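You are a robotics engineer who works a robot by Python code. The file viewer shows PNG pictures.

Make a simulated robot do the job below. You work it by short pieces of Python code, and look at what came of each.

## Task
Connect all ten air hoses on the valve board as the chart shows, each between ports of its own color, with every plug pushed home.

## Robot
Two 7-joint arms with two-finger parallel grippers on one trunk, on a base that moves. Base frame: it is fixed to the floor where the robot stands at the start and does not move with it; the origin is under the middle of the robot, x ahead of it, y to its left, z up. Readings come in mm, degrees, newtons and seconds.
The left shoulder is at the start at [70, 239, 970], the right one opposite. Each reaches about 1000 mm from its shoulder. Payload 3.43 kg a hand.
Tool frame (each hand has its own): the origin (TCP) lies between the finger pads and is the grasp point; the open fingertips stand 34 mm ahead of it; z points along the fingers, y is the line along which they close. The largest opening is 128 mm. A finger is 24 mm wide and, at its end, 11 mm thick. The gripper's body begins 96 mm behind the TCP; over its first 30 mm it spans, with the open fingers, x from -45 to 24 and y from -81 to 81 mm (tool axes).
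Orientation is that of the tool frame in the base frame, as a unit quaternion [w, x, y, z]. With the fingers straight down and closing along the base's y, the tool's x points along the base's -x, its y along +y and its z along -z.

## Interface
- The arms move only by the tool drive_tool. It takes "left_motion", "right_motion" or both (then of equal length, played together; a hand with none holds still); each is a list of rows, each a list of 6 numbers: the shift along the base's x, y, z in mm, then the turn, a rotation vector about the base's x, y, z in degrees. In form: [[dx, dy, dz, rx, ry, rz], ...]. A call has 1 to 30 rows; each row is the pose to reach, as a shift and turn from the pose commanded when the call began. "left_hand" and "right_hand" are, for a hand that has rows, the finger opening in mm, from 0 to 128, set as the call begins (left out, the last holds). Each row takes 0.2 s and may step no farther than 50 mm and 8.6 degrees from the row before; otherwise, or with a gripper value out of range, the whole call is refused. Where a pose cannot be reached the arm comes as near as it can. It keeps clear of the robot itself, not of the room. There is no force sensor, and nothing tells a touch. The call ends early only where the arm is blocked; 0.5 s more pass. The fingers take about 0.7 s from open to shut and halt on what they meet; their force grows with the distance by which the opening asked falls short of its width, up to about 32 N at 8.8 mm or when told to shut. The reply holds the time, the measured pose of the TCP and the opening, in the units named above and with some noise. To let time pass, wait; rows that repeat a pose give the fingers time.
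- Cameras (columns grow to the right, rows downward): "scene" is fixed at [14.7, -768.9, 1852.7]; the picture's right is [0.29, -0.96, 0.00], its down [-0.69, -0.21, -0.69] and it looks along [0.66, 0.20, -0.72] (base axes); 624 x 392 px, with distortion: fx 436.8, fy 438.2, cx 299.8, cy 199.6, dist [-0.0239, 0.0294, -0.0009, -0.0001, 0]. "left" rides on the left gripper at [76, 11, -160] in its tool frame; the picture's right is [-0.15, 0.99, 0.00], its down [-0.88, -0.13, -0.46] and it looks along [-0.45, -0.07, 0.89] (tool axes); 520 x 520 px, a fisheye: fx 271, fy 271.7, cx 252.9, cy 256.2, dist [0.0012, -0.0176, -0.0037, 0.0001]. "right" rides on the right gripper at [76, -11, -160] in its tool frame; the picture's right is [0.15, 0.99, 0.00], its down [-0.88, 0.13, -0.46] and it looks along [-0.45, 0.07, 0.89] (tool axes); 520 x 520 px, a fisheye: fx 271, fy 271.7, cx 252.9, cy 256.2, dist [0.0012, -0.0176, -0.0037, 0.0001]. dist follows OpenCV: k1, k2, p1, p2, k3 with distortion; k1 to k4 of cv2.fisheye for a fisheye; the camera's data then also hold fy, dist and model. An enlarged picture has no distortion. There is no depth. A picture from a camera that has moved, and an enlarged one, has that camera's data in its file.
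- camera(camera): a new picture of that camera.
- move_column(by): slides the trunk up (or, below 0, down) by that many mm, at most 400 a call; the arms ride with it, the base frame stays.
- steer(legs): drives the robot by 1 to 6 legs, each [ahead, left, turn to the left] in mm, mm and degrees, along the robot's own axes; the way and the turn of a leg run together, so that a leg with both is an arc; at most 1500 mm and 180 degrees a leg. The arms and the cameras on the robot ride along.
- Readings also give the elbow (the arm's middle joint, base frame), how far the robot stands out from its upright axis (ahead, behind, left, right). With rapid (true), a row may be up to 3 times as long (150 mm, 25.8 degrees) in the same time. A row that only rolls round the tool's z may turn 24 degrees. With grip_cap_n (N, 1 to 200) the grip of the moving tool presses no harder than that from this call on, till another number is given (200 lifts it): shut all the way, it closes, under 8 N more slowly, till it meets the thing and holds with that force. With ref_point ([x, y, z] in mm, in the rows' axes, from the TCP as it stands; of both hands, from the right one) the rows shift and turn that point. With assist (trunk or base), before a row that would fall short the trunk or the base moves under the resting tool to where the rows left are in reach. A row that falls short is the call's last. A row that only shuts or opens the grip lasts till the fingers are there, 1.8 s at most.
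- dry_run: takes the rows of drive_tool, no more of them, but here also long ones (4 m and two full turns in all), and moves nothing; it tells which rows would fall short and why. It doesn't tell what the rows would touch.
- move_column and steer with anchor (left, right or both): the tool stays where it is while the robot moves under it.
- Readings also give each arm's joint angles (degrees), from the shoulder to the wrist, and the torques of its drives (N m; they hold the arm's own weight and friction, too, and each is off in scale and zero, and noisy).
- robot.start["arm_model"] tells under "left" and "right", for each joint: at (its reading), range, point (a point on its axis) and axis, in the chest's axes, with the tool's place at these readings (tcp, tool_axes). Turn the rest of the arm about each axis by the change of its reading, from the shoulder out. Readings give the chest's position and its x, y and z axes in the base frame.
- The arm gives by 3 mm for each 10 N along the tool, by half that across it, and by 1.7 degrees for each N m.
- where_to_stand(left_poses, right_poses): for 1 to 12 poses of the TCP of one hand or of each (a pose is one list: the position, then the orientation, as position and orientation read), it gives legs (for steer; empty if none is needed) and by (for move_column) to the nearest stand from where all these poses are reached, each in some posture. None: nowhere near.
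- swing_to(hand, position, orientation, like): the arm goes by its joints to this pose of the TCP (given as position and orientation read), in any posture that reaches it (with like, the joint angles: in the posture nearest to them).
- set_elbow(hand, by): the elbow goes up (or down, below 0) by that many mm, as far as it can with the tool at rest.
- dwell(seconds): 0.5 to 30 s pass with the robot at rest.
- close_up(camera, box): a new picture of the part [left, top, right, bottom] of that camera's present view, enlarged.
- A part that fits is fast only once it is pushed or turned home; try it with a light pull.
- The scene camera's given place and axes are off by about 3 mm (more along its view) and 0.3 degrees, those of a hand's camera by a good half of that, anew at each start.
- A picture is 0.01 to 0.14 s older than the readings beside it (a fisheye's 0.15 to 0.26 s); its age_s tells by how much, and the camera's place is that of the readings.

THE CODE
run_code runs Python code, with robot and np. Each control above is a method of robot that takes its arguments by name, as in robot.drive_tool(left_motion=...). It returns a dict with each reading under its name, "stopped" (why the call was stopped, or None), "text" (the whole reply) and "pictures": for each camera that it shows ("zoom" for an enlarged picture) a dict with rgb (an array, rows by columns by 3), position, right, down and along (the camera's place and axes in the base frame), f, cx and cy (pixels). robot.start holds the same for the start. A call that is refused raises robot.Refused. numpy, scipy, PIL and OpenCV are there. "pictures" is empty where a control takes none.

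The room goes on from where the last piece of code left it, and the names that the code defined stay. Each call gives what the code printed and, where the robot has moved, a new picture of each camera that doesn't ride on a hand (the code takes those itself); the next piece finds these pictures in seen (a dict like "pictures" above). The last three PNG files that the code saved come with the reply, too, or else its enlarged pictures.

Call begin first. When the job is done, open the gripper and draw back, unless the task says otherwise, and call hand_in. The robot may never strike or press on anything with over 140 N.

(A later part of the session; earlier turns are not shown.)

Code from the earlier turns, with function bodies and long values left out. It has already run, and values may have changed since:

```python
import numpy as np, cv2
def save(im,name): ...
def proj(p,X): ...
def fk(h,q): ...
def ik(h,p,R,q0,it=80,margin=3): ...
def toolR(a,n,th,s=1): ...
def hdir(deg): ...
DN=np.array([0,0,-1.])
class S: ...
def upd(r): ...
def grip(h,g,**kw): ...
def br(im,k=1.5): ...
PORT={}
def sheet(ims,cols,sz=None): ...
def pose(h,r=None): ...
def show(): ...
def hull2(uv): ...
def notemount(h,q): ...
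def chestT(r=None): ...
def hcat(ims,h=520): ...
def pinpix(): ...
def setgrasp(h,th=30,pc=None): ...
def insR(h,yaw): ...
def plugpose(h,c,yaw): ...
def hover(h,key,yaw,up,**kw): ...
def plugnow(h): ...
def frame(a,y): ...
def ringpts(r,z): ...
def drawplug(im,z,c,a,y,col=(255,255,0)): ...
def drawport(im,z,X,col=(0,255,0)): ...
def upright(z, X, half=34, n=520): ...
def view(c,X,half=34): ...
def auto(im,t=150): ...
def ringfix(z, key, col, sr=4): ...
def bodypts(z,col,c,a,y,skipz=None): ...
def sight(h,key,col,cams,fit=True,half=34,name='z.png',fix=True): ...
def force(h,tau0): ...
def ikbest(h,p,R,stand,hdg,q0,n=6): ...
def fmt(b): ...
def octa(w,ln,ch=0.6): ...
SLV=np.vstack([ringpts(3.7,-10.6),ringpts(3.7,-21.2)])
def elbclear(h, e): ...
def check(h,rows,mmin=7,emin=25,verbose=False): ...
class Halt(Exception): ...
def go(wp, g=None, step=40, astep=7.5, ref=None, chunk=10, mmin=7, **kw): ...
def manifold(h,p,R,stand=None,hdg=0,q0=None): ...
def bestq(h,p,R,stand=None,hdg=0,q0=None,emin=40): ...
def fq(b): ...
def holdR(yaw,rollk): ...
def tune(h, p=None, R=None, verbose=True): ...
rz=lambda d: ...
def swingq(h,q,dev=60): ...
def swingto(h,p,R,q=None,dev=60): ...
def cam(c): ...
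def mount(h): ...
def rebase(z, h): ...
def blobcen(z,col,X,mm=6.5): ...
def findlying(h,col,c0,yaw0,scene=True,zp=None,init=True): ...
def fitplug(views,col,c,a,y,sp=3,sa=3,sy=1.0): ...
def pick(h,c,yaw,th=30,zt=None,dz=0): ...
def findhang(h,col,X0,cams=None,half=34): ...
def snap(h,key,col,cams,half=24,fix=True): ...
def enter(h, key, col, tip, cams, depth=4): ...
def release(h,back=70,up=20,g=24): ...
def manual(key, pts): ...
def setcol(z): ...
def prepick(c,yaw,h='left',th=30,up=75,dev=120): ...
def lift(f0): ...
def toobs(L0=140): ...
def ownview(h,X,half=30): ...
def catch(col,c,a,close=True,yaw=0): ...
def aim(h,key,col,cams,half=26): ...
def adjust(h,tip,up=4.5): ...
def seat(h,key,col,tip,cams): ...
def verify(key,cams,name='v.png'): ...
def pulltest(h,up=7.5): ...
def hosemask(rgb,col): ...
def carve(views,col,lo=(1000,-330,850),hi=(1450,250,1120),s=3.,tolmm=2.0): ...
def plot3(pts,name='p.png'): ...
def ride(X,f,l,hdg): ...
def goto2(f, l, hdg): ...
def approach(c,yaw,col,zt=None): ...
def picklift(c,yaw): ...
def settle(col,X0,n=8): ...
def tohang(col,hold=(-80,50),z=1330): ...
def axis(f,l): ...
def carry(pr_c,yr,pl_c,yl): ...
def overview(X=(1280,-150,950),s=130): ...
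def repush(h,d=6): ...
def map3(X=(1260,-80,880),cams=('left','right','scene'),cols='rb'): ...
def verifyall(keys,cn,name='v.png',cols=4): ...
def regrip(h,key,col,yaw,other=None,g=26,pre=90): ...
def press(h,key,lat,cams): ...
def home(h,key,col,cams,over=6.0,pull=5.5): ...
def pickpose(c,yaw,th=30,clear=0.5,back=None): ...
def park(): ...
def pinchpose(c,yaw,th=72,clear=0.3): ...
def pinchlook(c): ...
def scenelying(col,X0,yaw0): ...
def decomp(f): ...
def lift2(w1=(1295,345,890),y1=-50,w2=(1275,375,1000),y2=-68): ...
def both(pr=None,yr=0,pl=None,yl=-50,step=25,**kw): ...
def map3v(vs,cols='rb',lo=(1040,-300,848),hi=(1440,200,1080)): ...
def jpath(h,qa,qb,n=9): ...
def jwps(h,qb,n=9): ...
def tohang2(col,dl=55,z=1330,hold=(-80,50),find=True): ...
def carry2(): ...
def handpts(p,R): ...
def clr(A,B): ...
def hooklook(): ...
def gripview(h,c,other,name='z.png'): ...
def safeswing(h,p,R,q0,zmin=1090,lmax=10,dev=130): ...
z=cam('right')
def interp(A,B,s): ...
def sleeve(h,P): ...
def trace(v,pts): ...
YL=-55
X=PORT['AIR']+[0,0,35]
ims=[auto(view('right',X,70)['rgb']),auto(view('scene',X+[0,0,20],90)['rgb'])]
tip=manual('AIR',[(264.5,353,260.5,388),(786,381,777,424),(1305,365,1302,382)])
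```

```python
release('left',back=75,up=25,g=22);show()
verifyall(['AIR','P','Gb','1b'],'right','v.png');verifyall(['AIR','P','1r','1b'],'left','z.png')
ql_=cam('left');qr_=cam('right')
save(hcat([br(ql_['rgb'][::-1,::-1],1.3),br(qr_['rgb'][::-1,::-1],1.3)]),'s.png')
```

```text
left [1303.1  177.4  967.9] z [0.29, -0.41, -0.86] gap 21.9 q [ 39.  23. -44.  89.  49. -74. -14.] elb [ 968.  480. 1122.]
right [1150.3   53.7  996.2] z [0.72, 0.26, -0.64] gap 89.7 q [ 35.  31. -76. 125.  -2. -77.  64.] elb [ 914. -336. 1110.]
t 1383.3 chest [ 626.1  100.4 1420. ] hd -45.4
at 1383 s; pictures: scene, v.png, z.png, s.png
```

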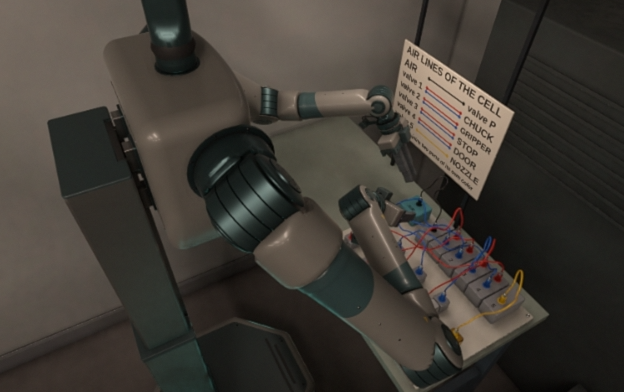

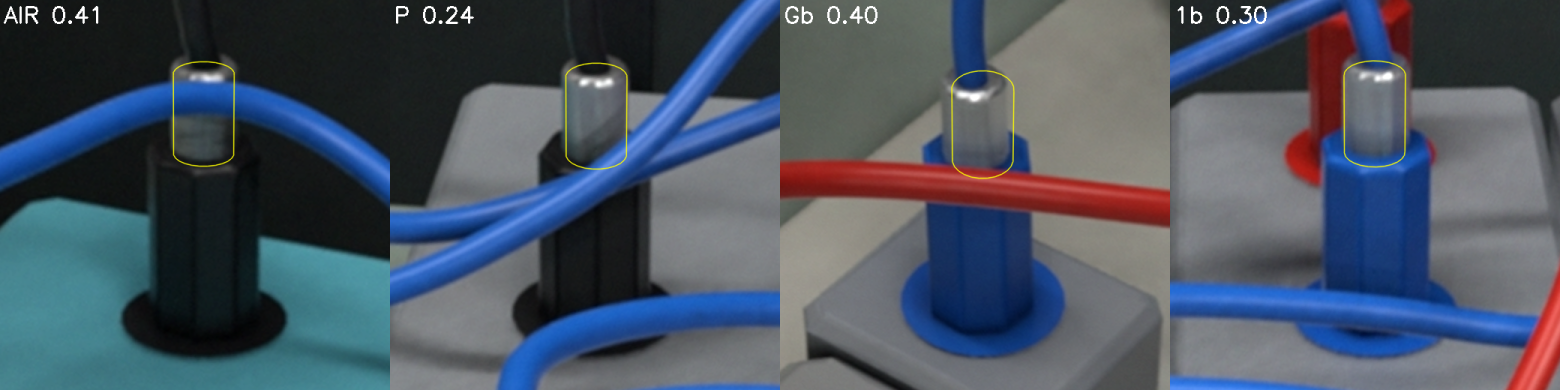

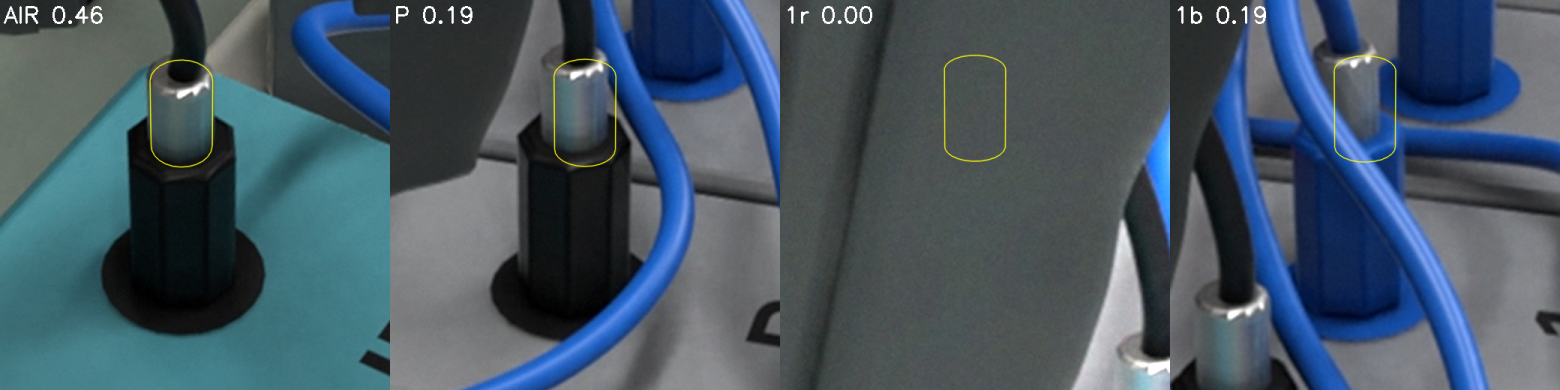

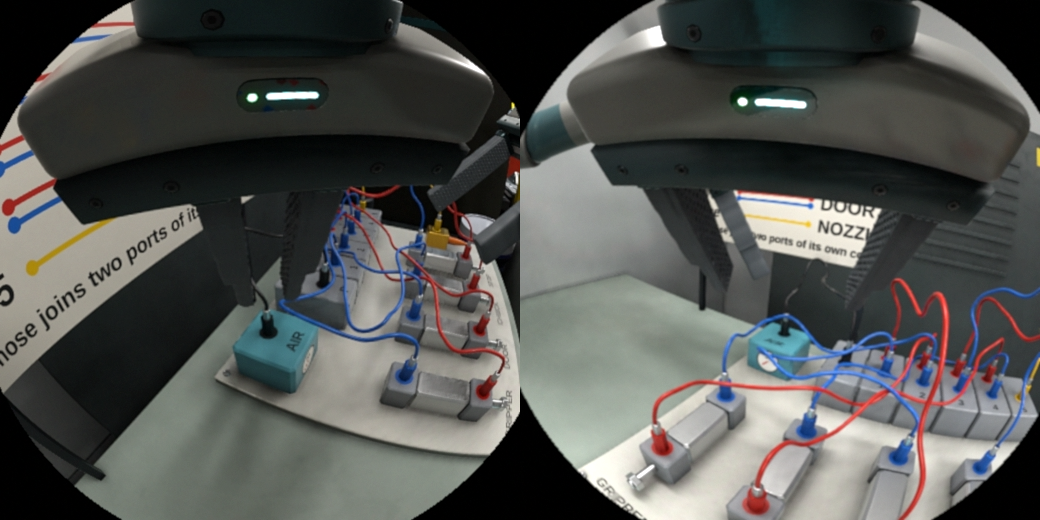

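```python
go({'left':[(np.array([1275,215,1020.]),pose('left')[1]),(np.array([1235,240,1030.]),toolR(DN,hdir(-60),45))]},step=20)
grip('left',100);show()
verifyall(['Gr','Gb','Dr','Db','Cr','Cb','Sb','1r','2b','2r','3b','3r','4b','4r','5','Sr'],'right','v.png')
verifyall(['Gr','Gb','Dr','Db','Cr','Cb','Sb','1r','2b','2r','3b','3r','4b','4r','P','AIR'],'left','z.png')
```

```text
left [1234.4  240.2 1029.9] z [0.35, -0.61, -0.71] gap 100.3 q [ 27.  36. -34. 108.  62. -65. -21.] elb [ 883.  579. 1116.]
right [1150.9   54.9  995.1] z [0.72, 0.26, -0.64] gap 89.7 q [ 35.  31. -76. 126.  -2. -77.  64.] elb [ 913. -337. 1108.]
t 1386.9 chest [ 626.7  100.8 1418.6] hd -45.4
at 1387 s; pictures: scene, v.png, z.png
```

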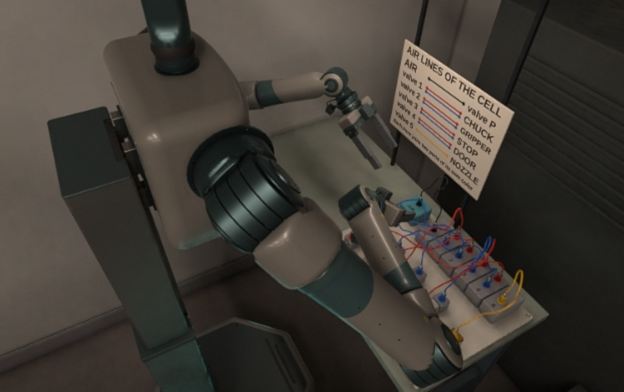

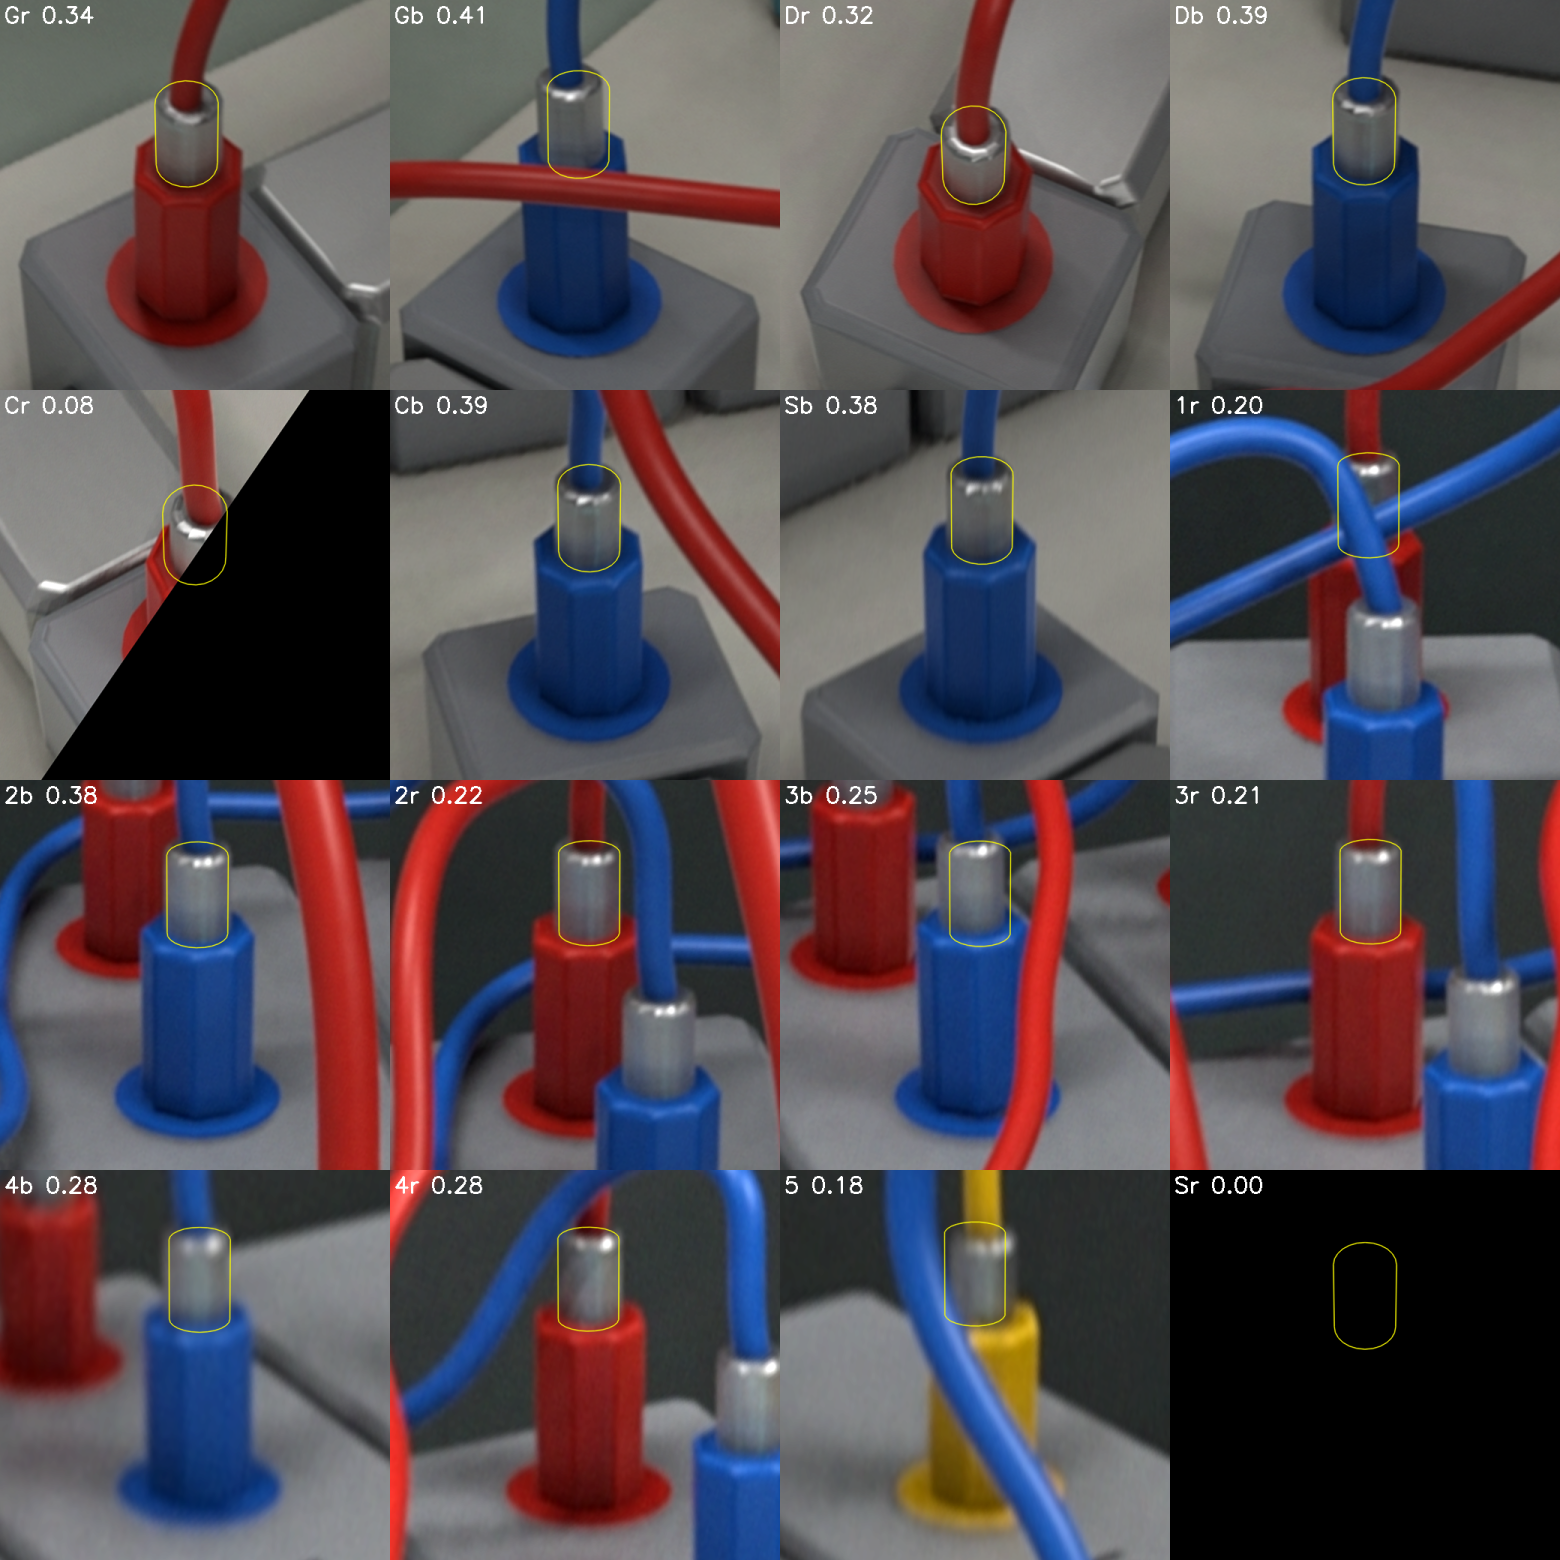

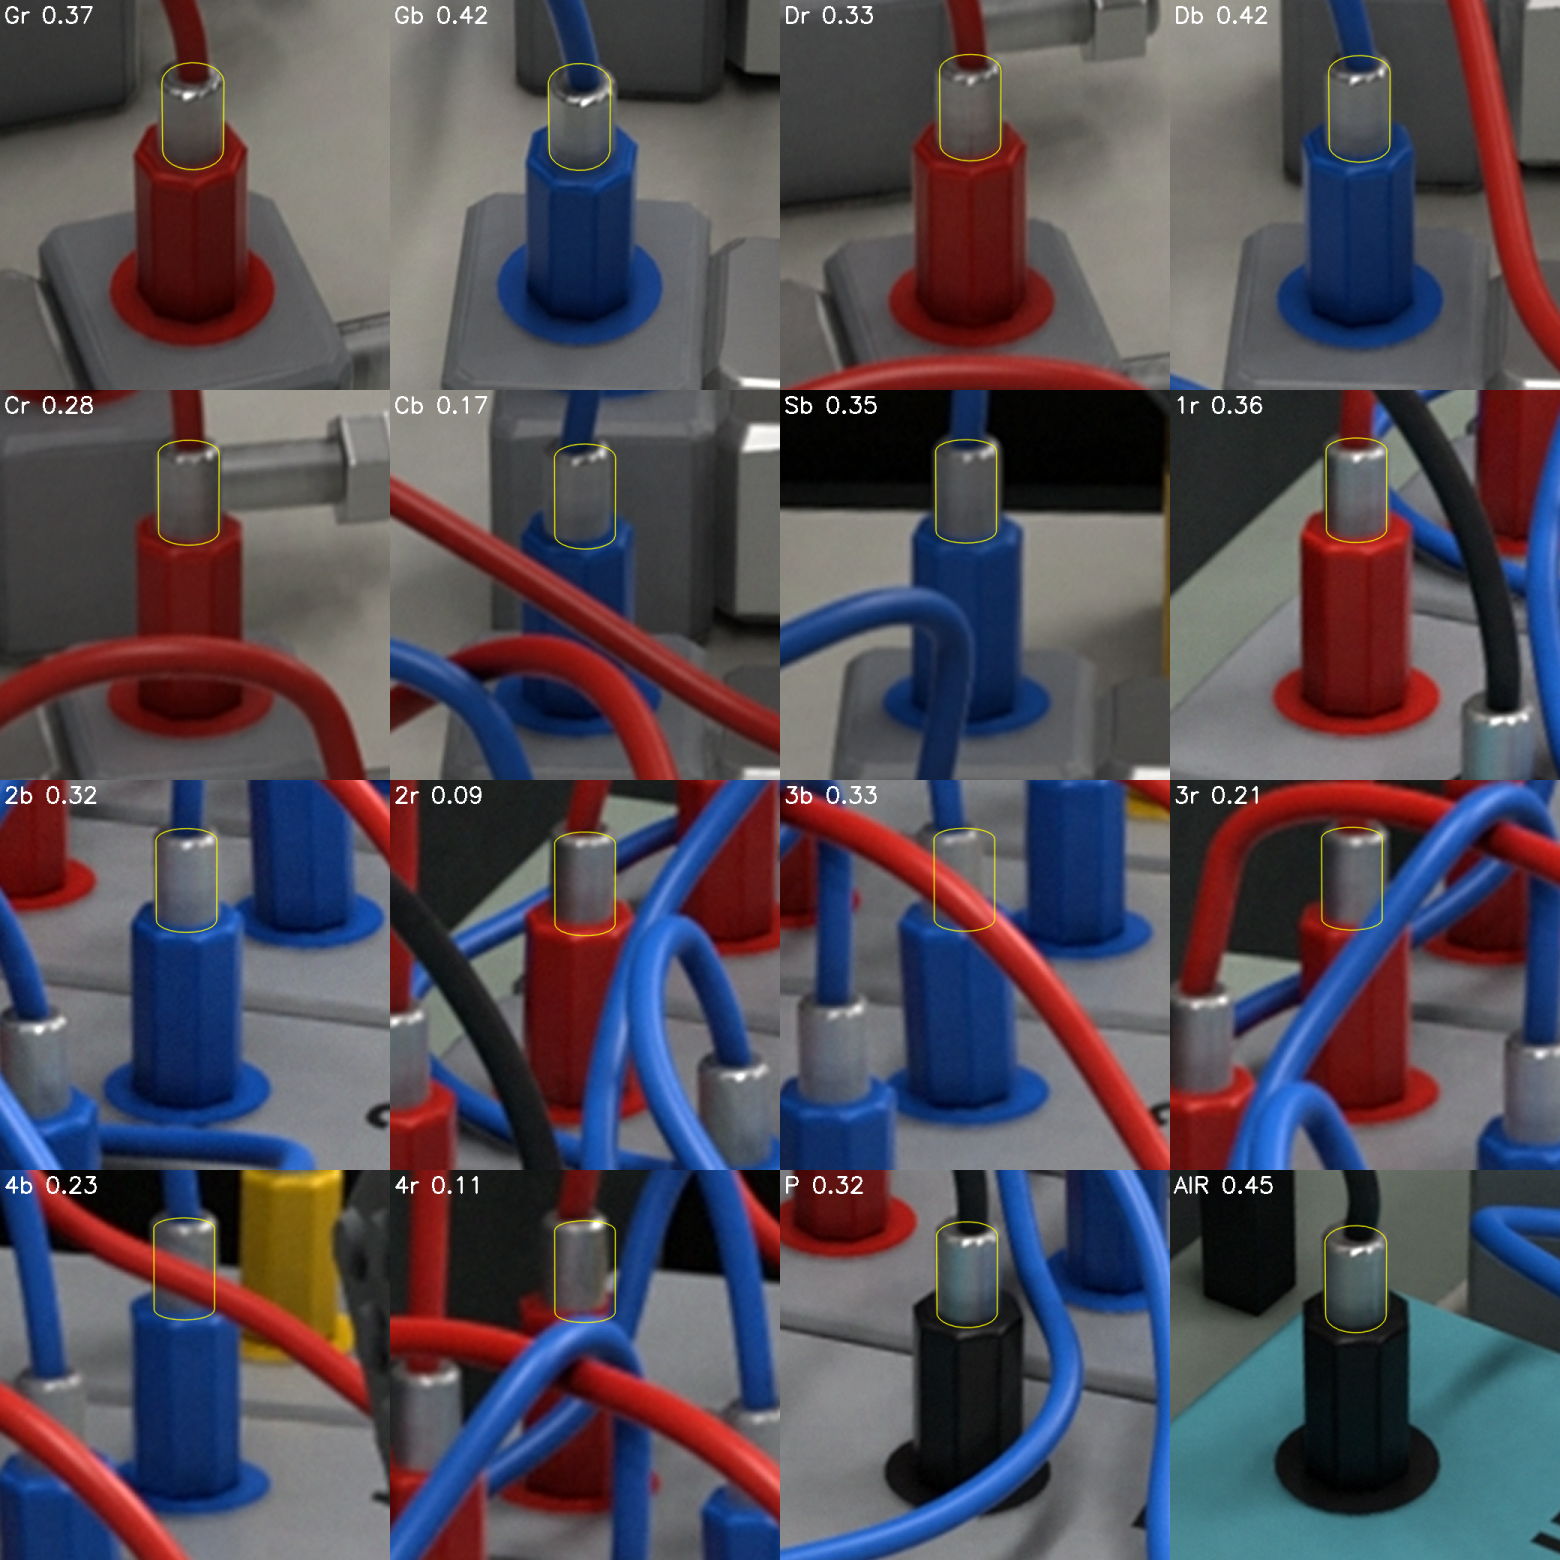

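```python
p,R=pose('right')
B1=(np.array([1160,50,1110.]),toolR(DN,hdir(18),52));B2=(np.array([1130,-120,1125.]),toolR(DN,hdir(15),52))
cc,C=chestT();q=np.array(S.r['right_joint angles'],float)
for A,B in (((p,R),B1),(B1,B2)):
    for s in (0.33,0.66,1):
        Z=interp(A,B,s);q,ok=ik('right',C.T@(Z[0]-cc),C.T@Z[1],q);t,Rr,P,Ax=fk('right',q);print(q.round(),ok,round(clr(pose('left'),Z)),(C@P[3]+cc).round())
```

```text
[ 37.  31. -74. 129.   0. -81.  63.] True 144 [ 928. -335. 1120.]
[ 40.  31. -72. 133.   3. -86.  63.] True 149 [ 944. -332. 1131.]
[ 43.  30. -70. 136.   7. -91.  62.] True 163 [ 962. -326. 1144.]
[ 41.  38. -67. 141.   9. -88.  63.] True 216 [ 934. -382. 1162.]
[ 30.  43. -52. 141.  13. -82.  53.] False 269 [ 871. -414. 1143.]
[ 20.  50. -39. 141.  19. -74.  47.] False 325 [ 814. -456. 1158.]
at 1387 s; pictures: none, as the robot has not moved
```

```python
go({'right':[B1,(np.array([1200,-30,1135.]),toolR(DN,hdir(12),48)),(np.array([1235,-180,1180.]),toolR(DN,hdir(12),52))]},step=25)
show()
safeswing('right',[1201,-299,1201],toolR(DN,hdir(55),48),[23,66,-12,107,99,-68,-35]);show()
verifyall(['Sr','N','5','Cr'],'left','z.png')
verifyall(['Sr','N','5','Cr','Sb','3b','4r','4b'],'scene','v.png')
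z=robot.close_up(camera='scene',box=[380,30,560,210])['pictures']['zoom'];save(z['rgb'],'s.png')
```

```text
left [1235.2  238.9 1031. ] z [0.35, -0.62, -0.71] gap 100.3 q [ 27.  36. -34. 108.  62. -65. -21.] elb [ 884.  578. 1120.]
right [1235.5 -179.7 1179.7] z [0.77, 0.16, -0.62] gap 89.7 q [ 46.  60. -53. 132.  32. -69.  55.] elb [ 873. -502. 1271.]
t 1391.1 chest [ 624.7   99.3 1419.7] hd -45.4
left [1235.3  238.6 1030.7] z [0.35, -0.61, -0.71] gap 100.3 q [ 27.  36. -34. 108.  62. -65. -21.] elb [ 884.  578. 1120.]
right [1200.4 -299.7 1201.2] z [0.43, 0.61, -0.67] gap 89.7 q [ 22.  66. -12. 108.  99. -67. -35.] elb [ 781. -528. 1267.]
t 1394.7 chest [ 624.5   98.7 1419.5] hd -45.4
Traceback (most recent call last):
  File "code299", line 4, in <module>
    verifyall(['Sr','N','5','Cr'],'left','z.png')
    ~~~~~~~~~^^^^^^^^^^^^^^^^^^^^^^^^^^^^^^^^^^^^
  File "code114", line 6, in verifyall
    X=PORT[key];v=view(cn,X+[0,0,16],24);v2,sc,off=ringfix(v,key,'k' if key in('AIR','P') else ('y' if key in ('5','N') else key[1]))
                  ~~~~^^^^^^^^^^^^^^^^^^
ValueError: setting an array element with a sequence. The requested array has an inhomogeneous shape after 2 dimensions. The detected shape was (2, 3) + inhomogeneous part.
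at 1395 s; pictures: scene, 2733_zoom.png
```

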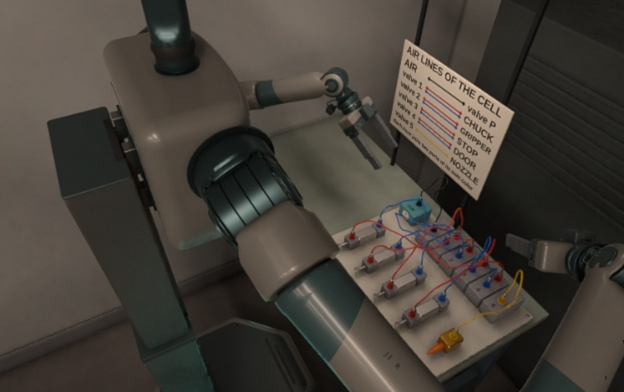

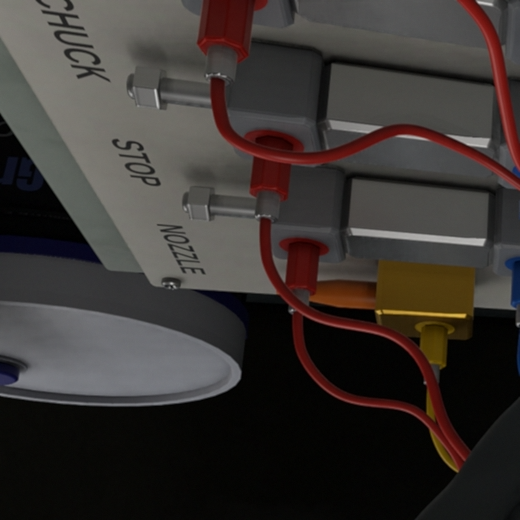

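```python
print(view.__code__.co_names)
Z=np.array([0,0,1.])
verifyall(['Sr','N','5','Cr'],'left','z.png')
verifyall(['Sr','N','5','Cr','Sb','3b','4r','4b'],'scene','v.png')
z=robot.close_up(camera='scene',box=[380,30,560,210])['pictures']['zoom'];save(z['rgb'],'s.png')
```

```text
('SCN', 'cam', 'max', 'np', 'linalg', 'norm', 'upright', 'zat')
at 1395 s; pictures: z.png, v.png, s.png
```

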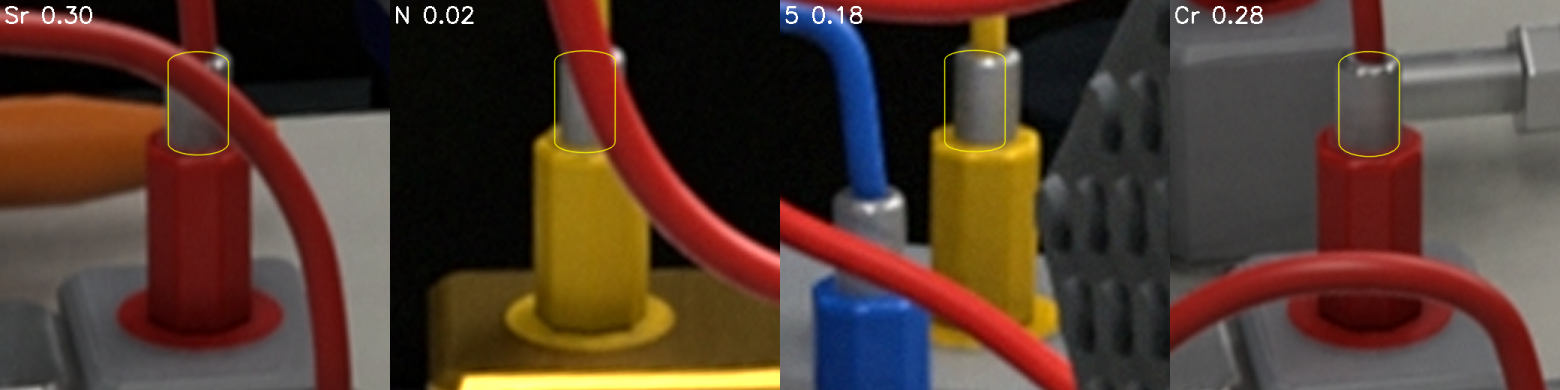

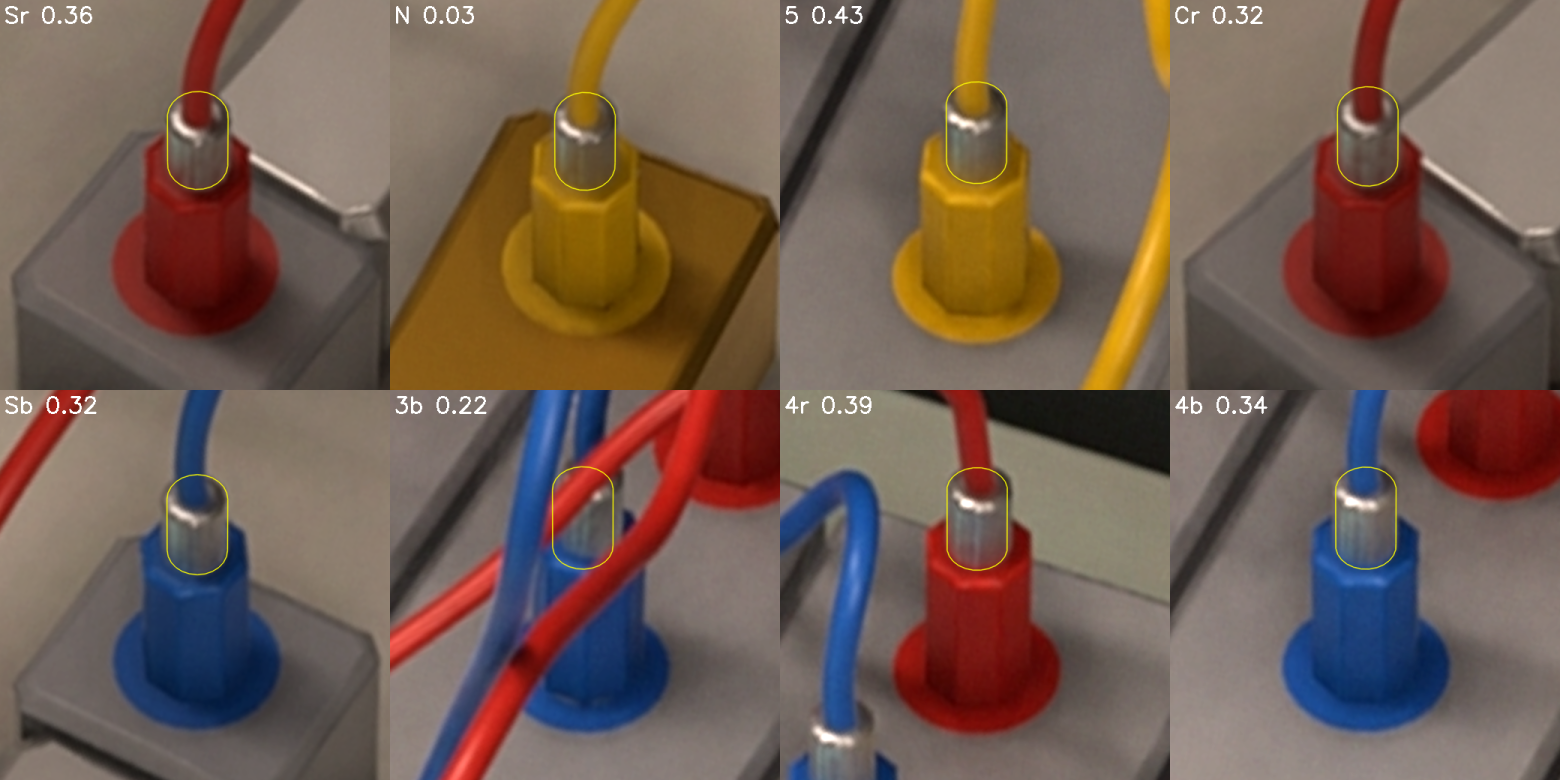

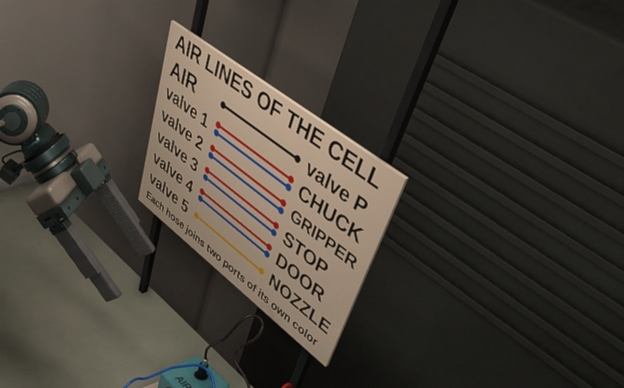

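```python
ims=[];S.m={}
for cn in ('right','left','scene'):
    for key in ('3b','4b','2b'):
        X=PORT[key];v=view(cn,X+[0,0,16],22);v2,sc,off=ringfix(v,key,'b');S.m[cn,key]=(v,v2,sc)
        im=auto(v['rgb'],150)
        th=np.radians(np.arange(0,361,6))
        for r,zz,colr in ((10,0,(0,255,0)),):
            u=proj(v2,X+np.c_[r*np.cos(th),r*np.sin(th),0*th+zz]);cv2.polylines(im,[(u*8).round().astype(np.int32)],False,colr,1,cv2.LINE_AA,3)
        cv2.polylines(im,[(hull2(proj(v2,SLV@frame(DN,np.array([0,1.,0])).T+X+[0,0,12.3]))*8).round().astype(np.int32)],True,(255,255,0),1,cv2.LINE_AA,3)
        d=X-v['position'];cv2.putText(im,f'{cn} {key} {sc:.2f} el{np.degrees(np.arcsin(-d[2]/np.linalg.norm(d))):.0f} az{np.degrees(np.arctan2(d[1],d[0])):.0f}',(5,25),0,0.7,(255,255,255),2);ims.append(im)
save(sheet(ims,3,520),'v.png')
```

```text
at 1395 s; pictures: v.png
```

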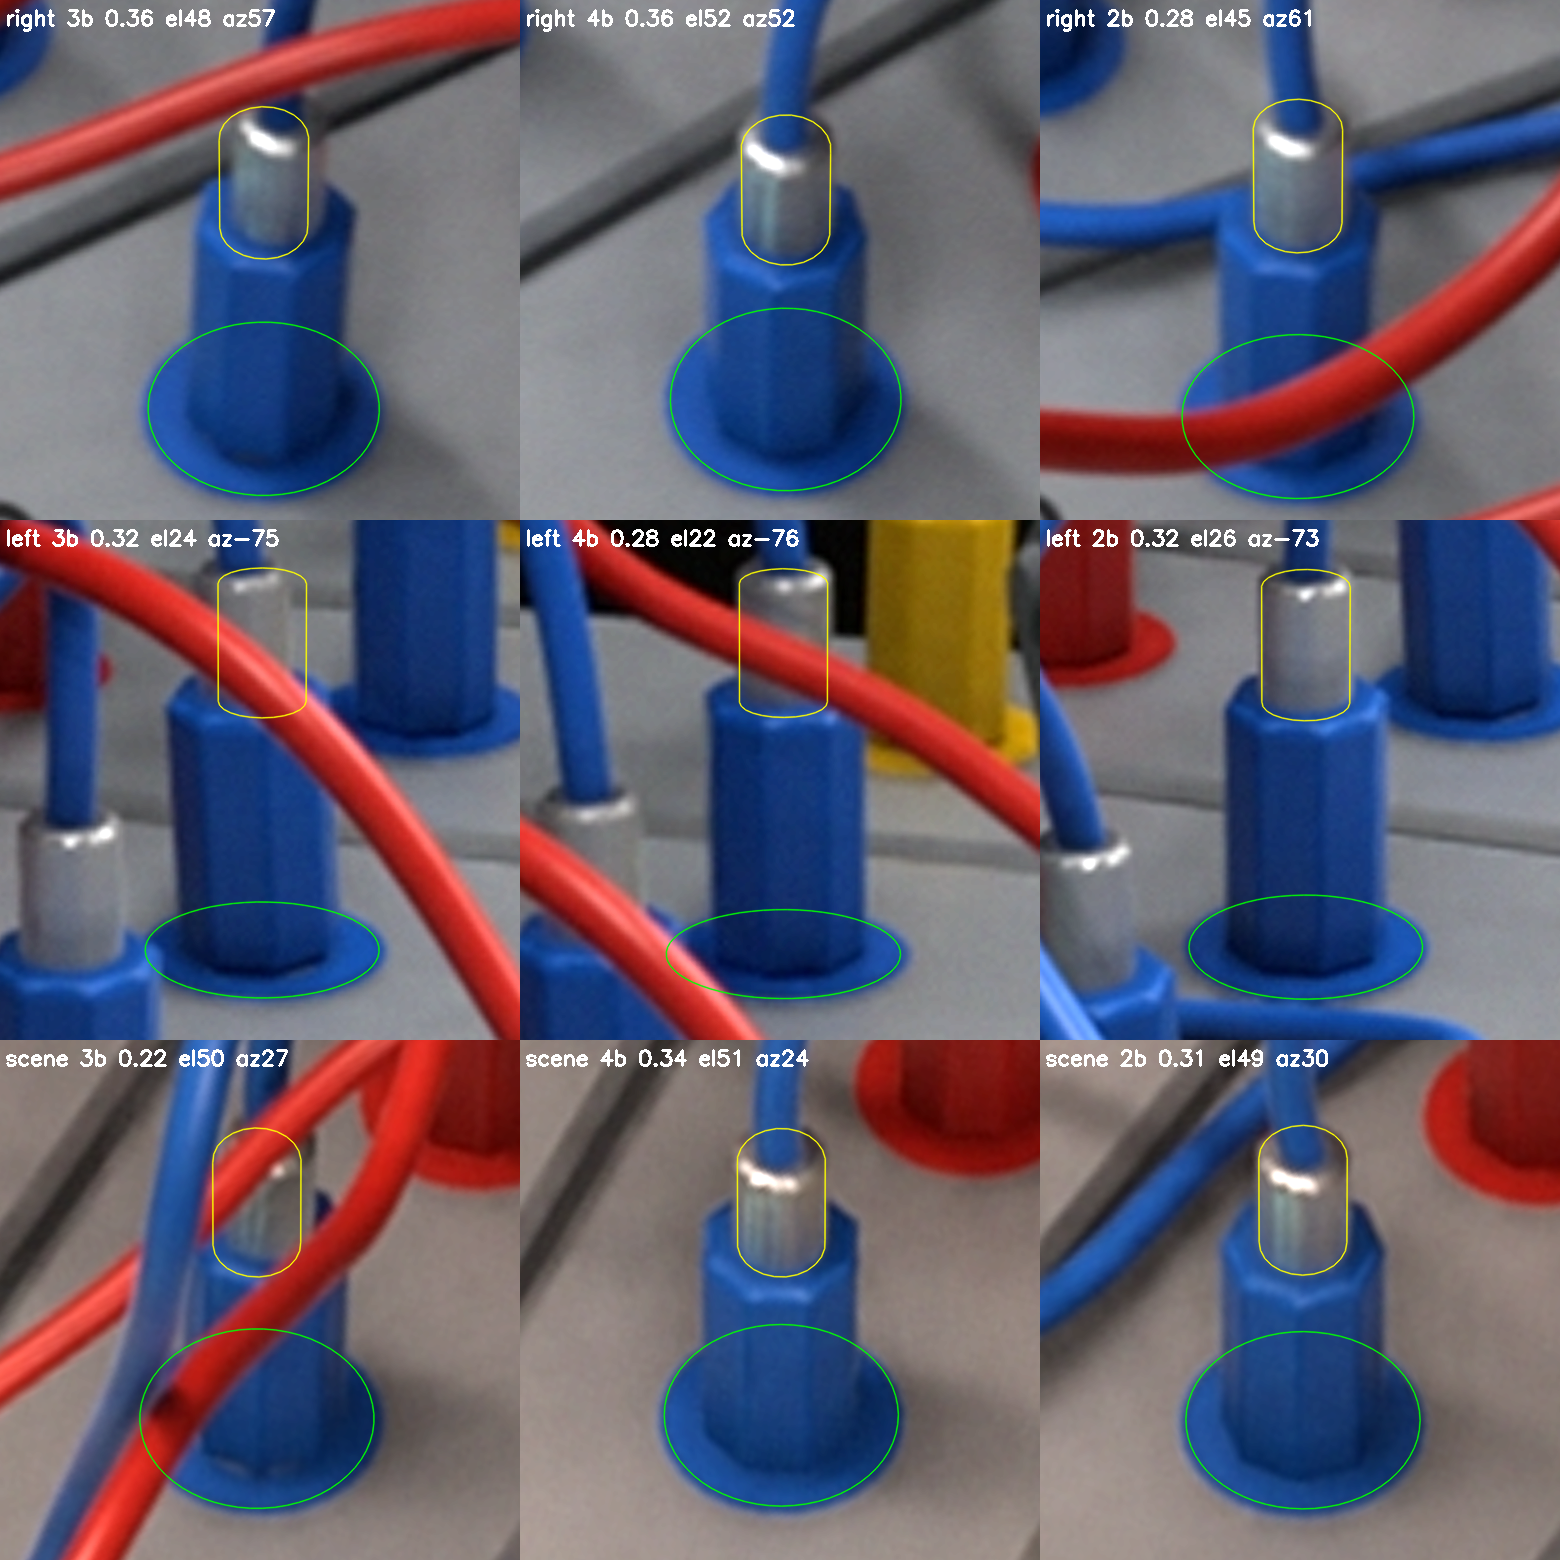

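```python
p,R=pose('left')
go({'left':[(np.array([1225,245,1150.]),R)]},step=25)
upd(robot.dwell(seconds=5));show()
z=robot.close_up(camera='scene',box=[335,165,555,385])['pictures']['zoom'];save(z['rgb'],'z.png')
qr_=cam('right');ql_=cam('left')
a=view('right',np.array([1240,-60,880.]),260);b=view('left',np.array([1240,-30,880.]),230)
save(hcat([auto(a['rgb']),auto(b['rgb'])]),'v.png')
now=cam('scene');st=robot.start['pictures']['scene']['rgb']
save(np.hstack([st,now['rgb']]),'s.png')
```

```text
left [1225.8  244.2 1150.4] z [0.35, -0.61, -0.71] gap 100.3 q [ 36.  40. -31. 118.  68. -76. -10.] elb [ 921.  599. 1164.]
right [1200.4 -299.1 1200.9] z [0.43, 0.61, -0.67] gap 89.7 q [ 22.  66. -12. 108.  99. -67. -35.] elb [ 781. -528. 1267.]
t 1401.8 chest [ 624.6   98.8 1419.5] hd -45.4
at 1402 s; pictures: scene, z.png, v.png, s.png
```

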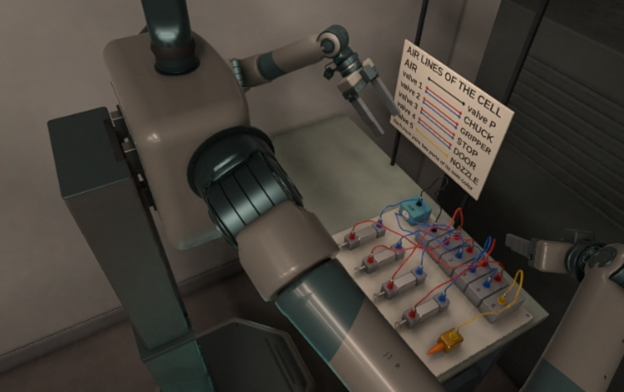

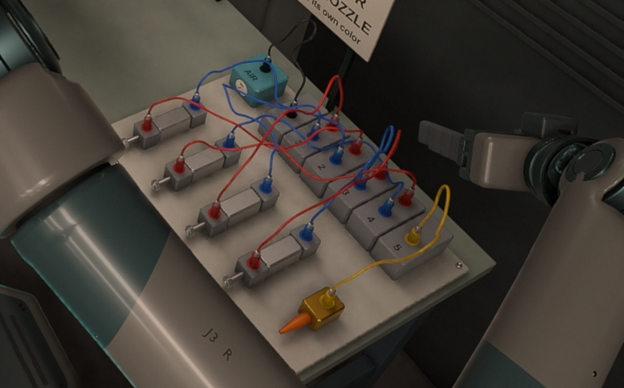

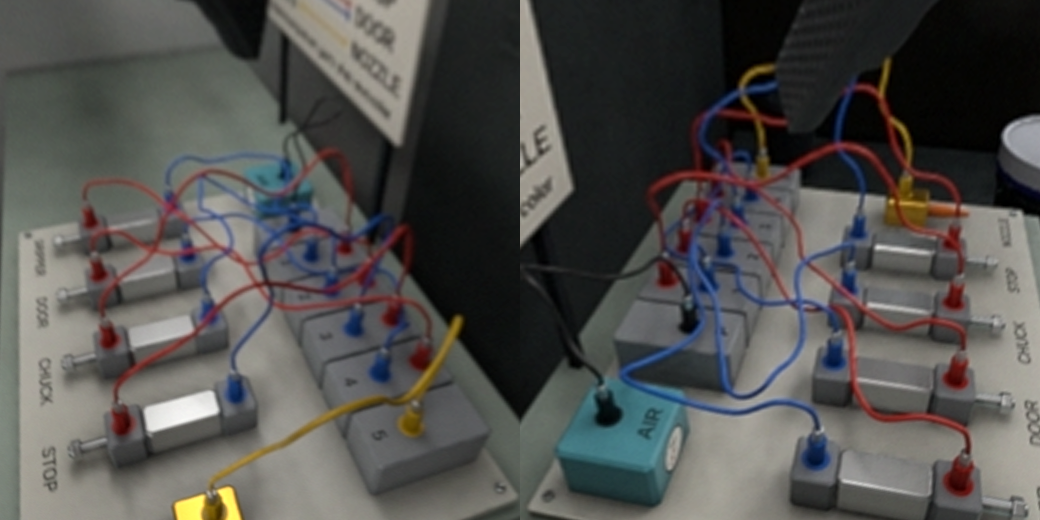

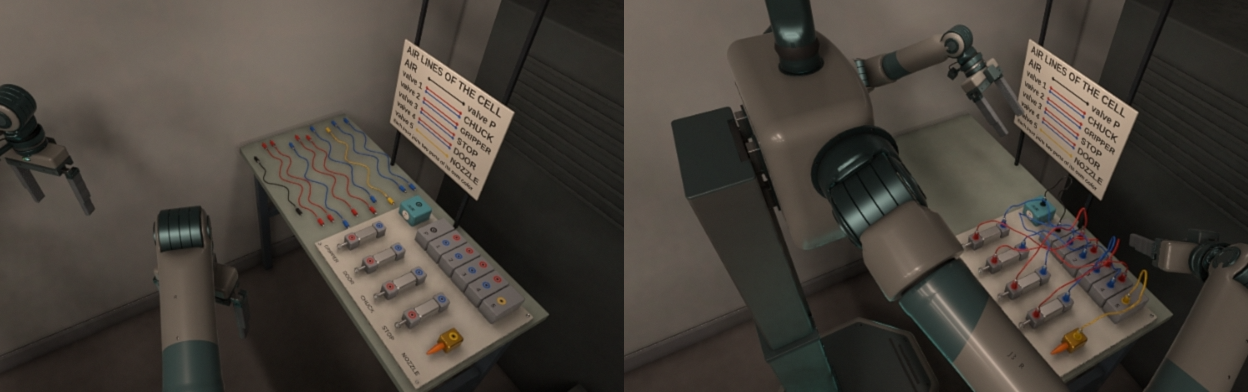

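Request:
hand_in()

```text
Handed in.
```

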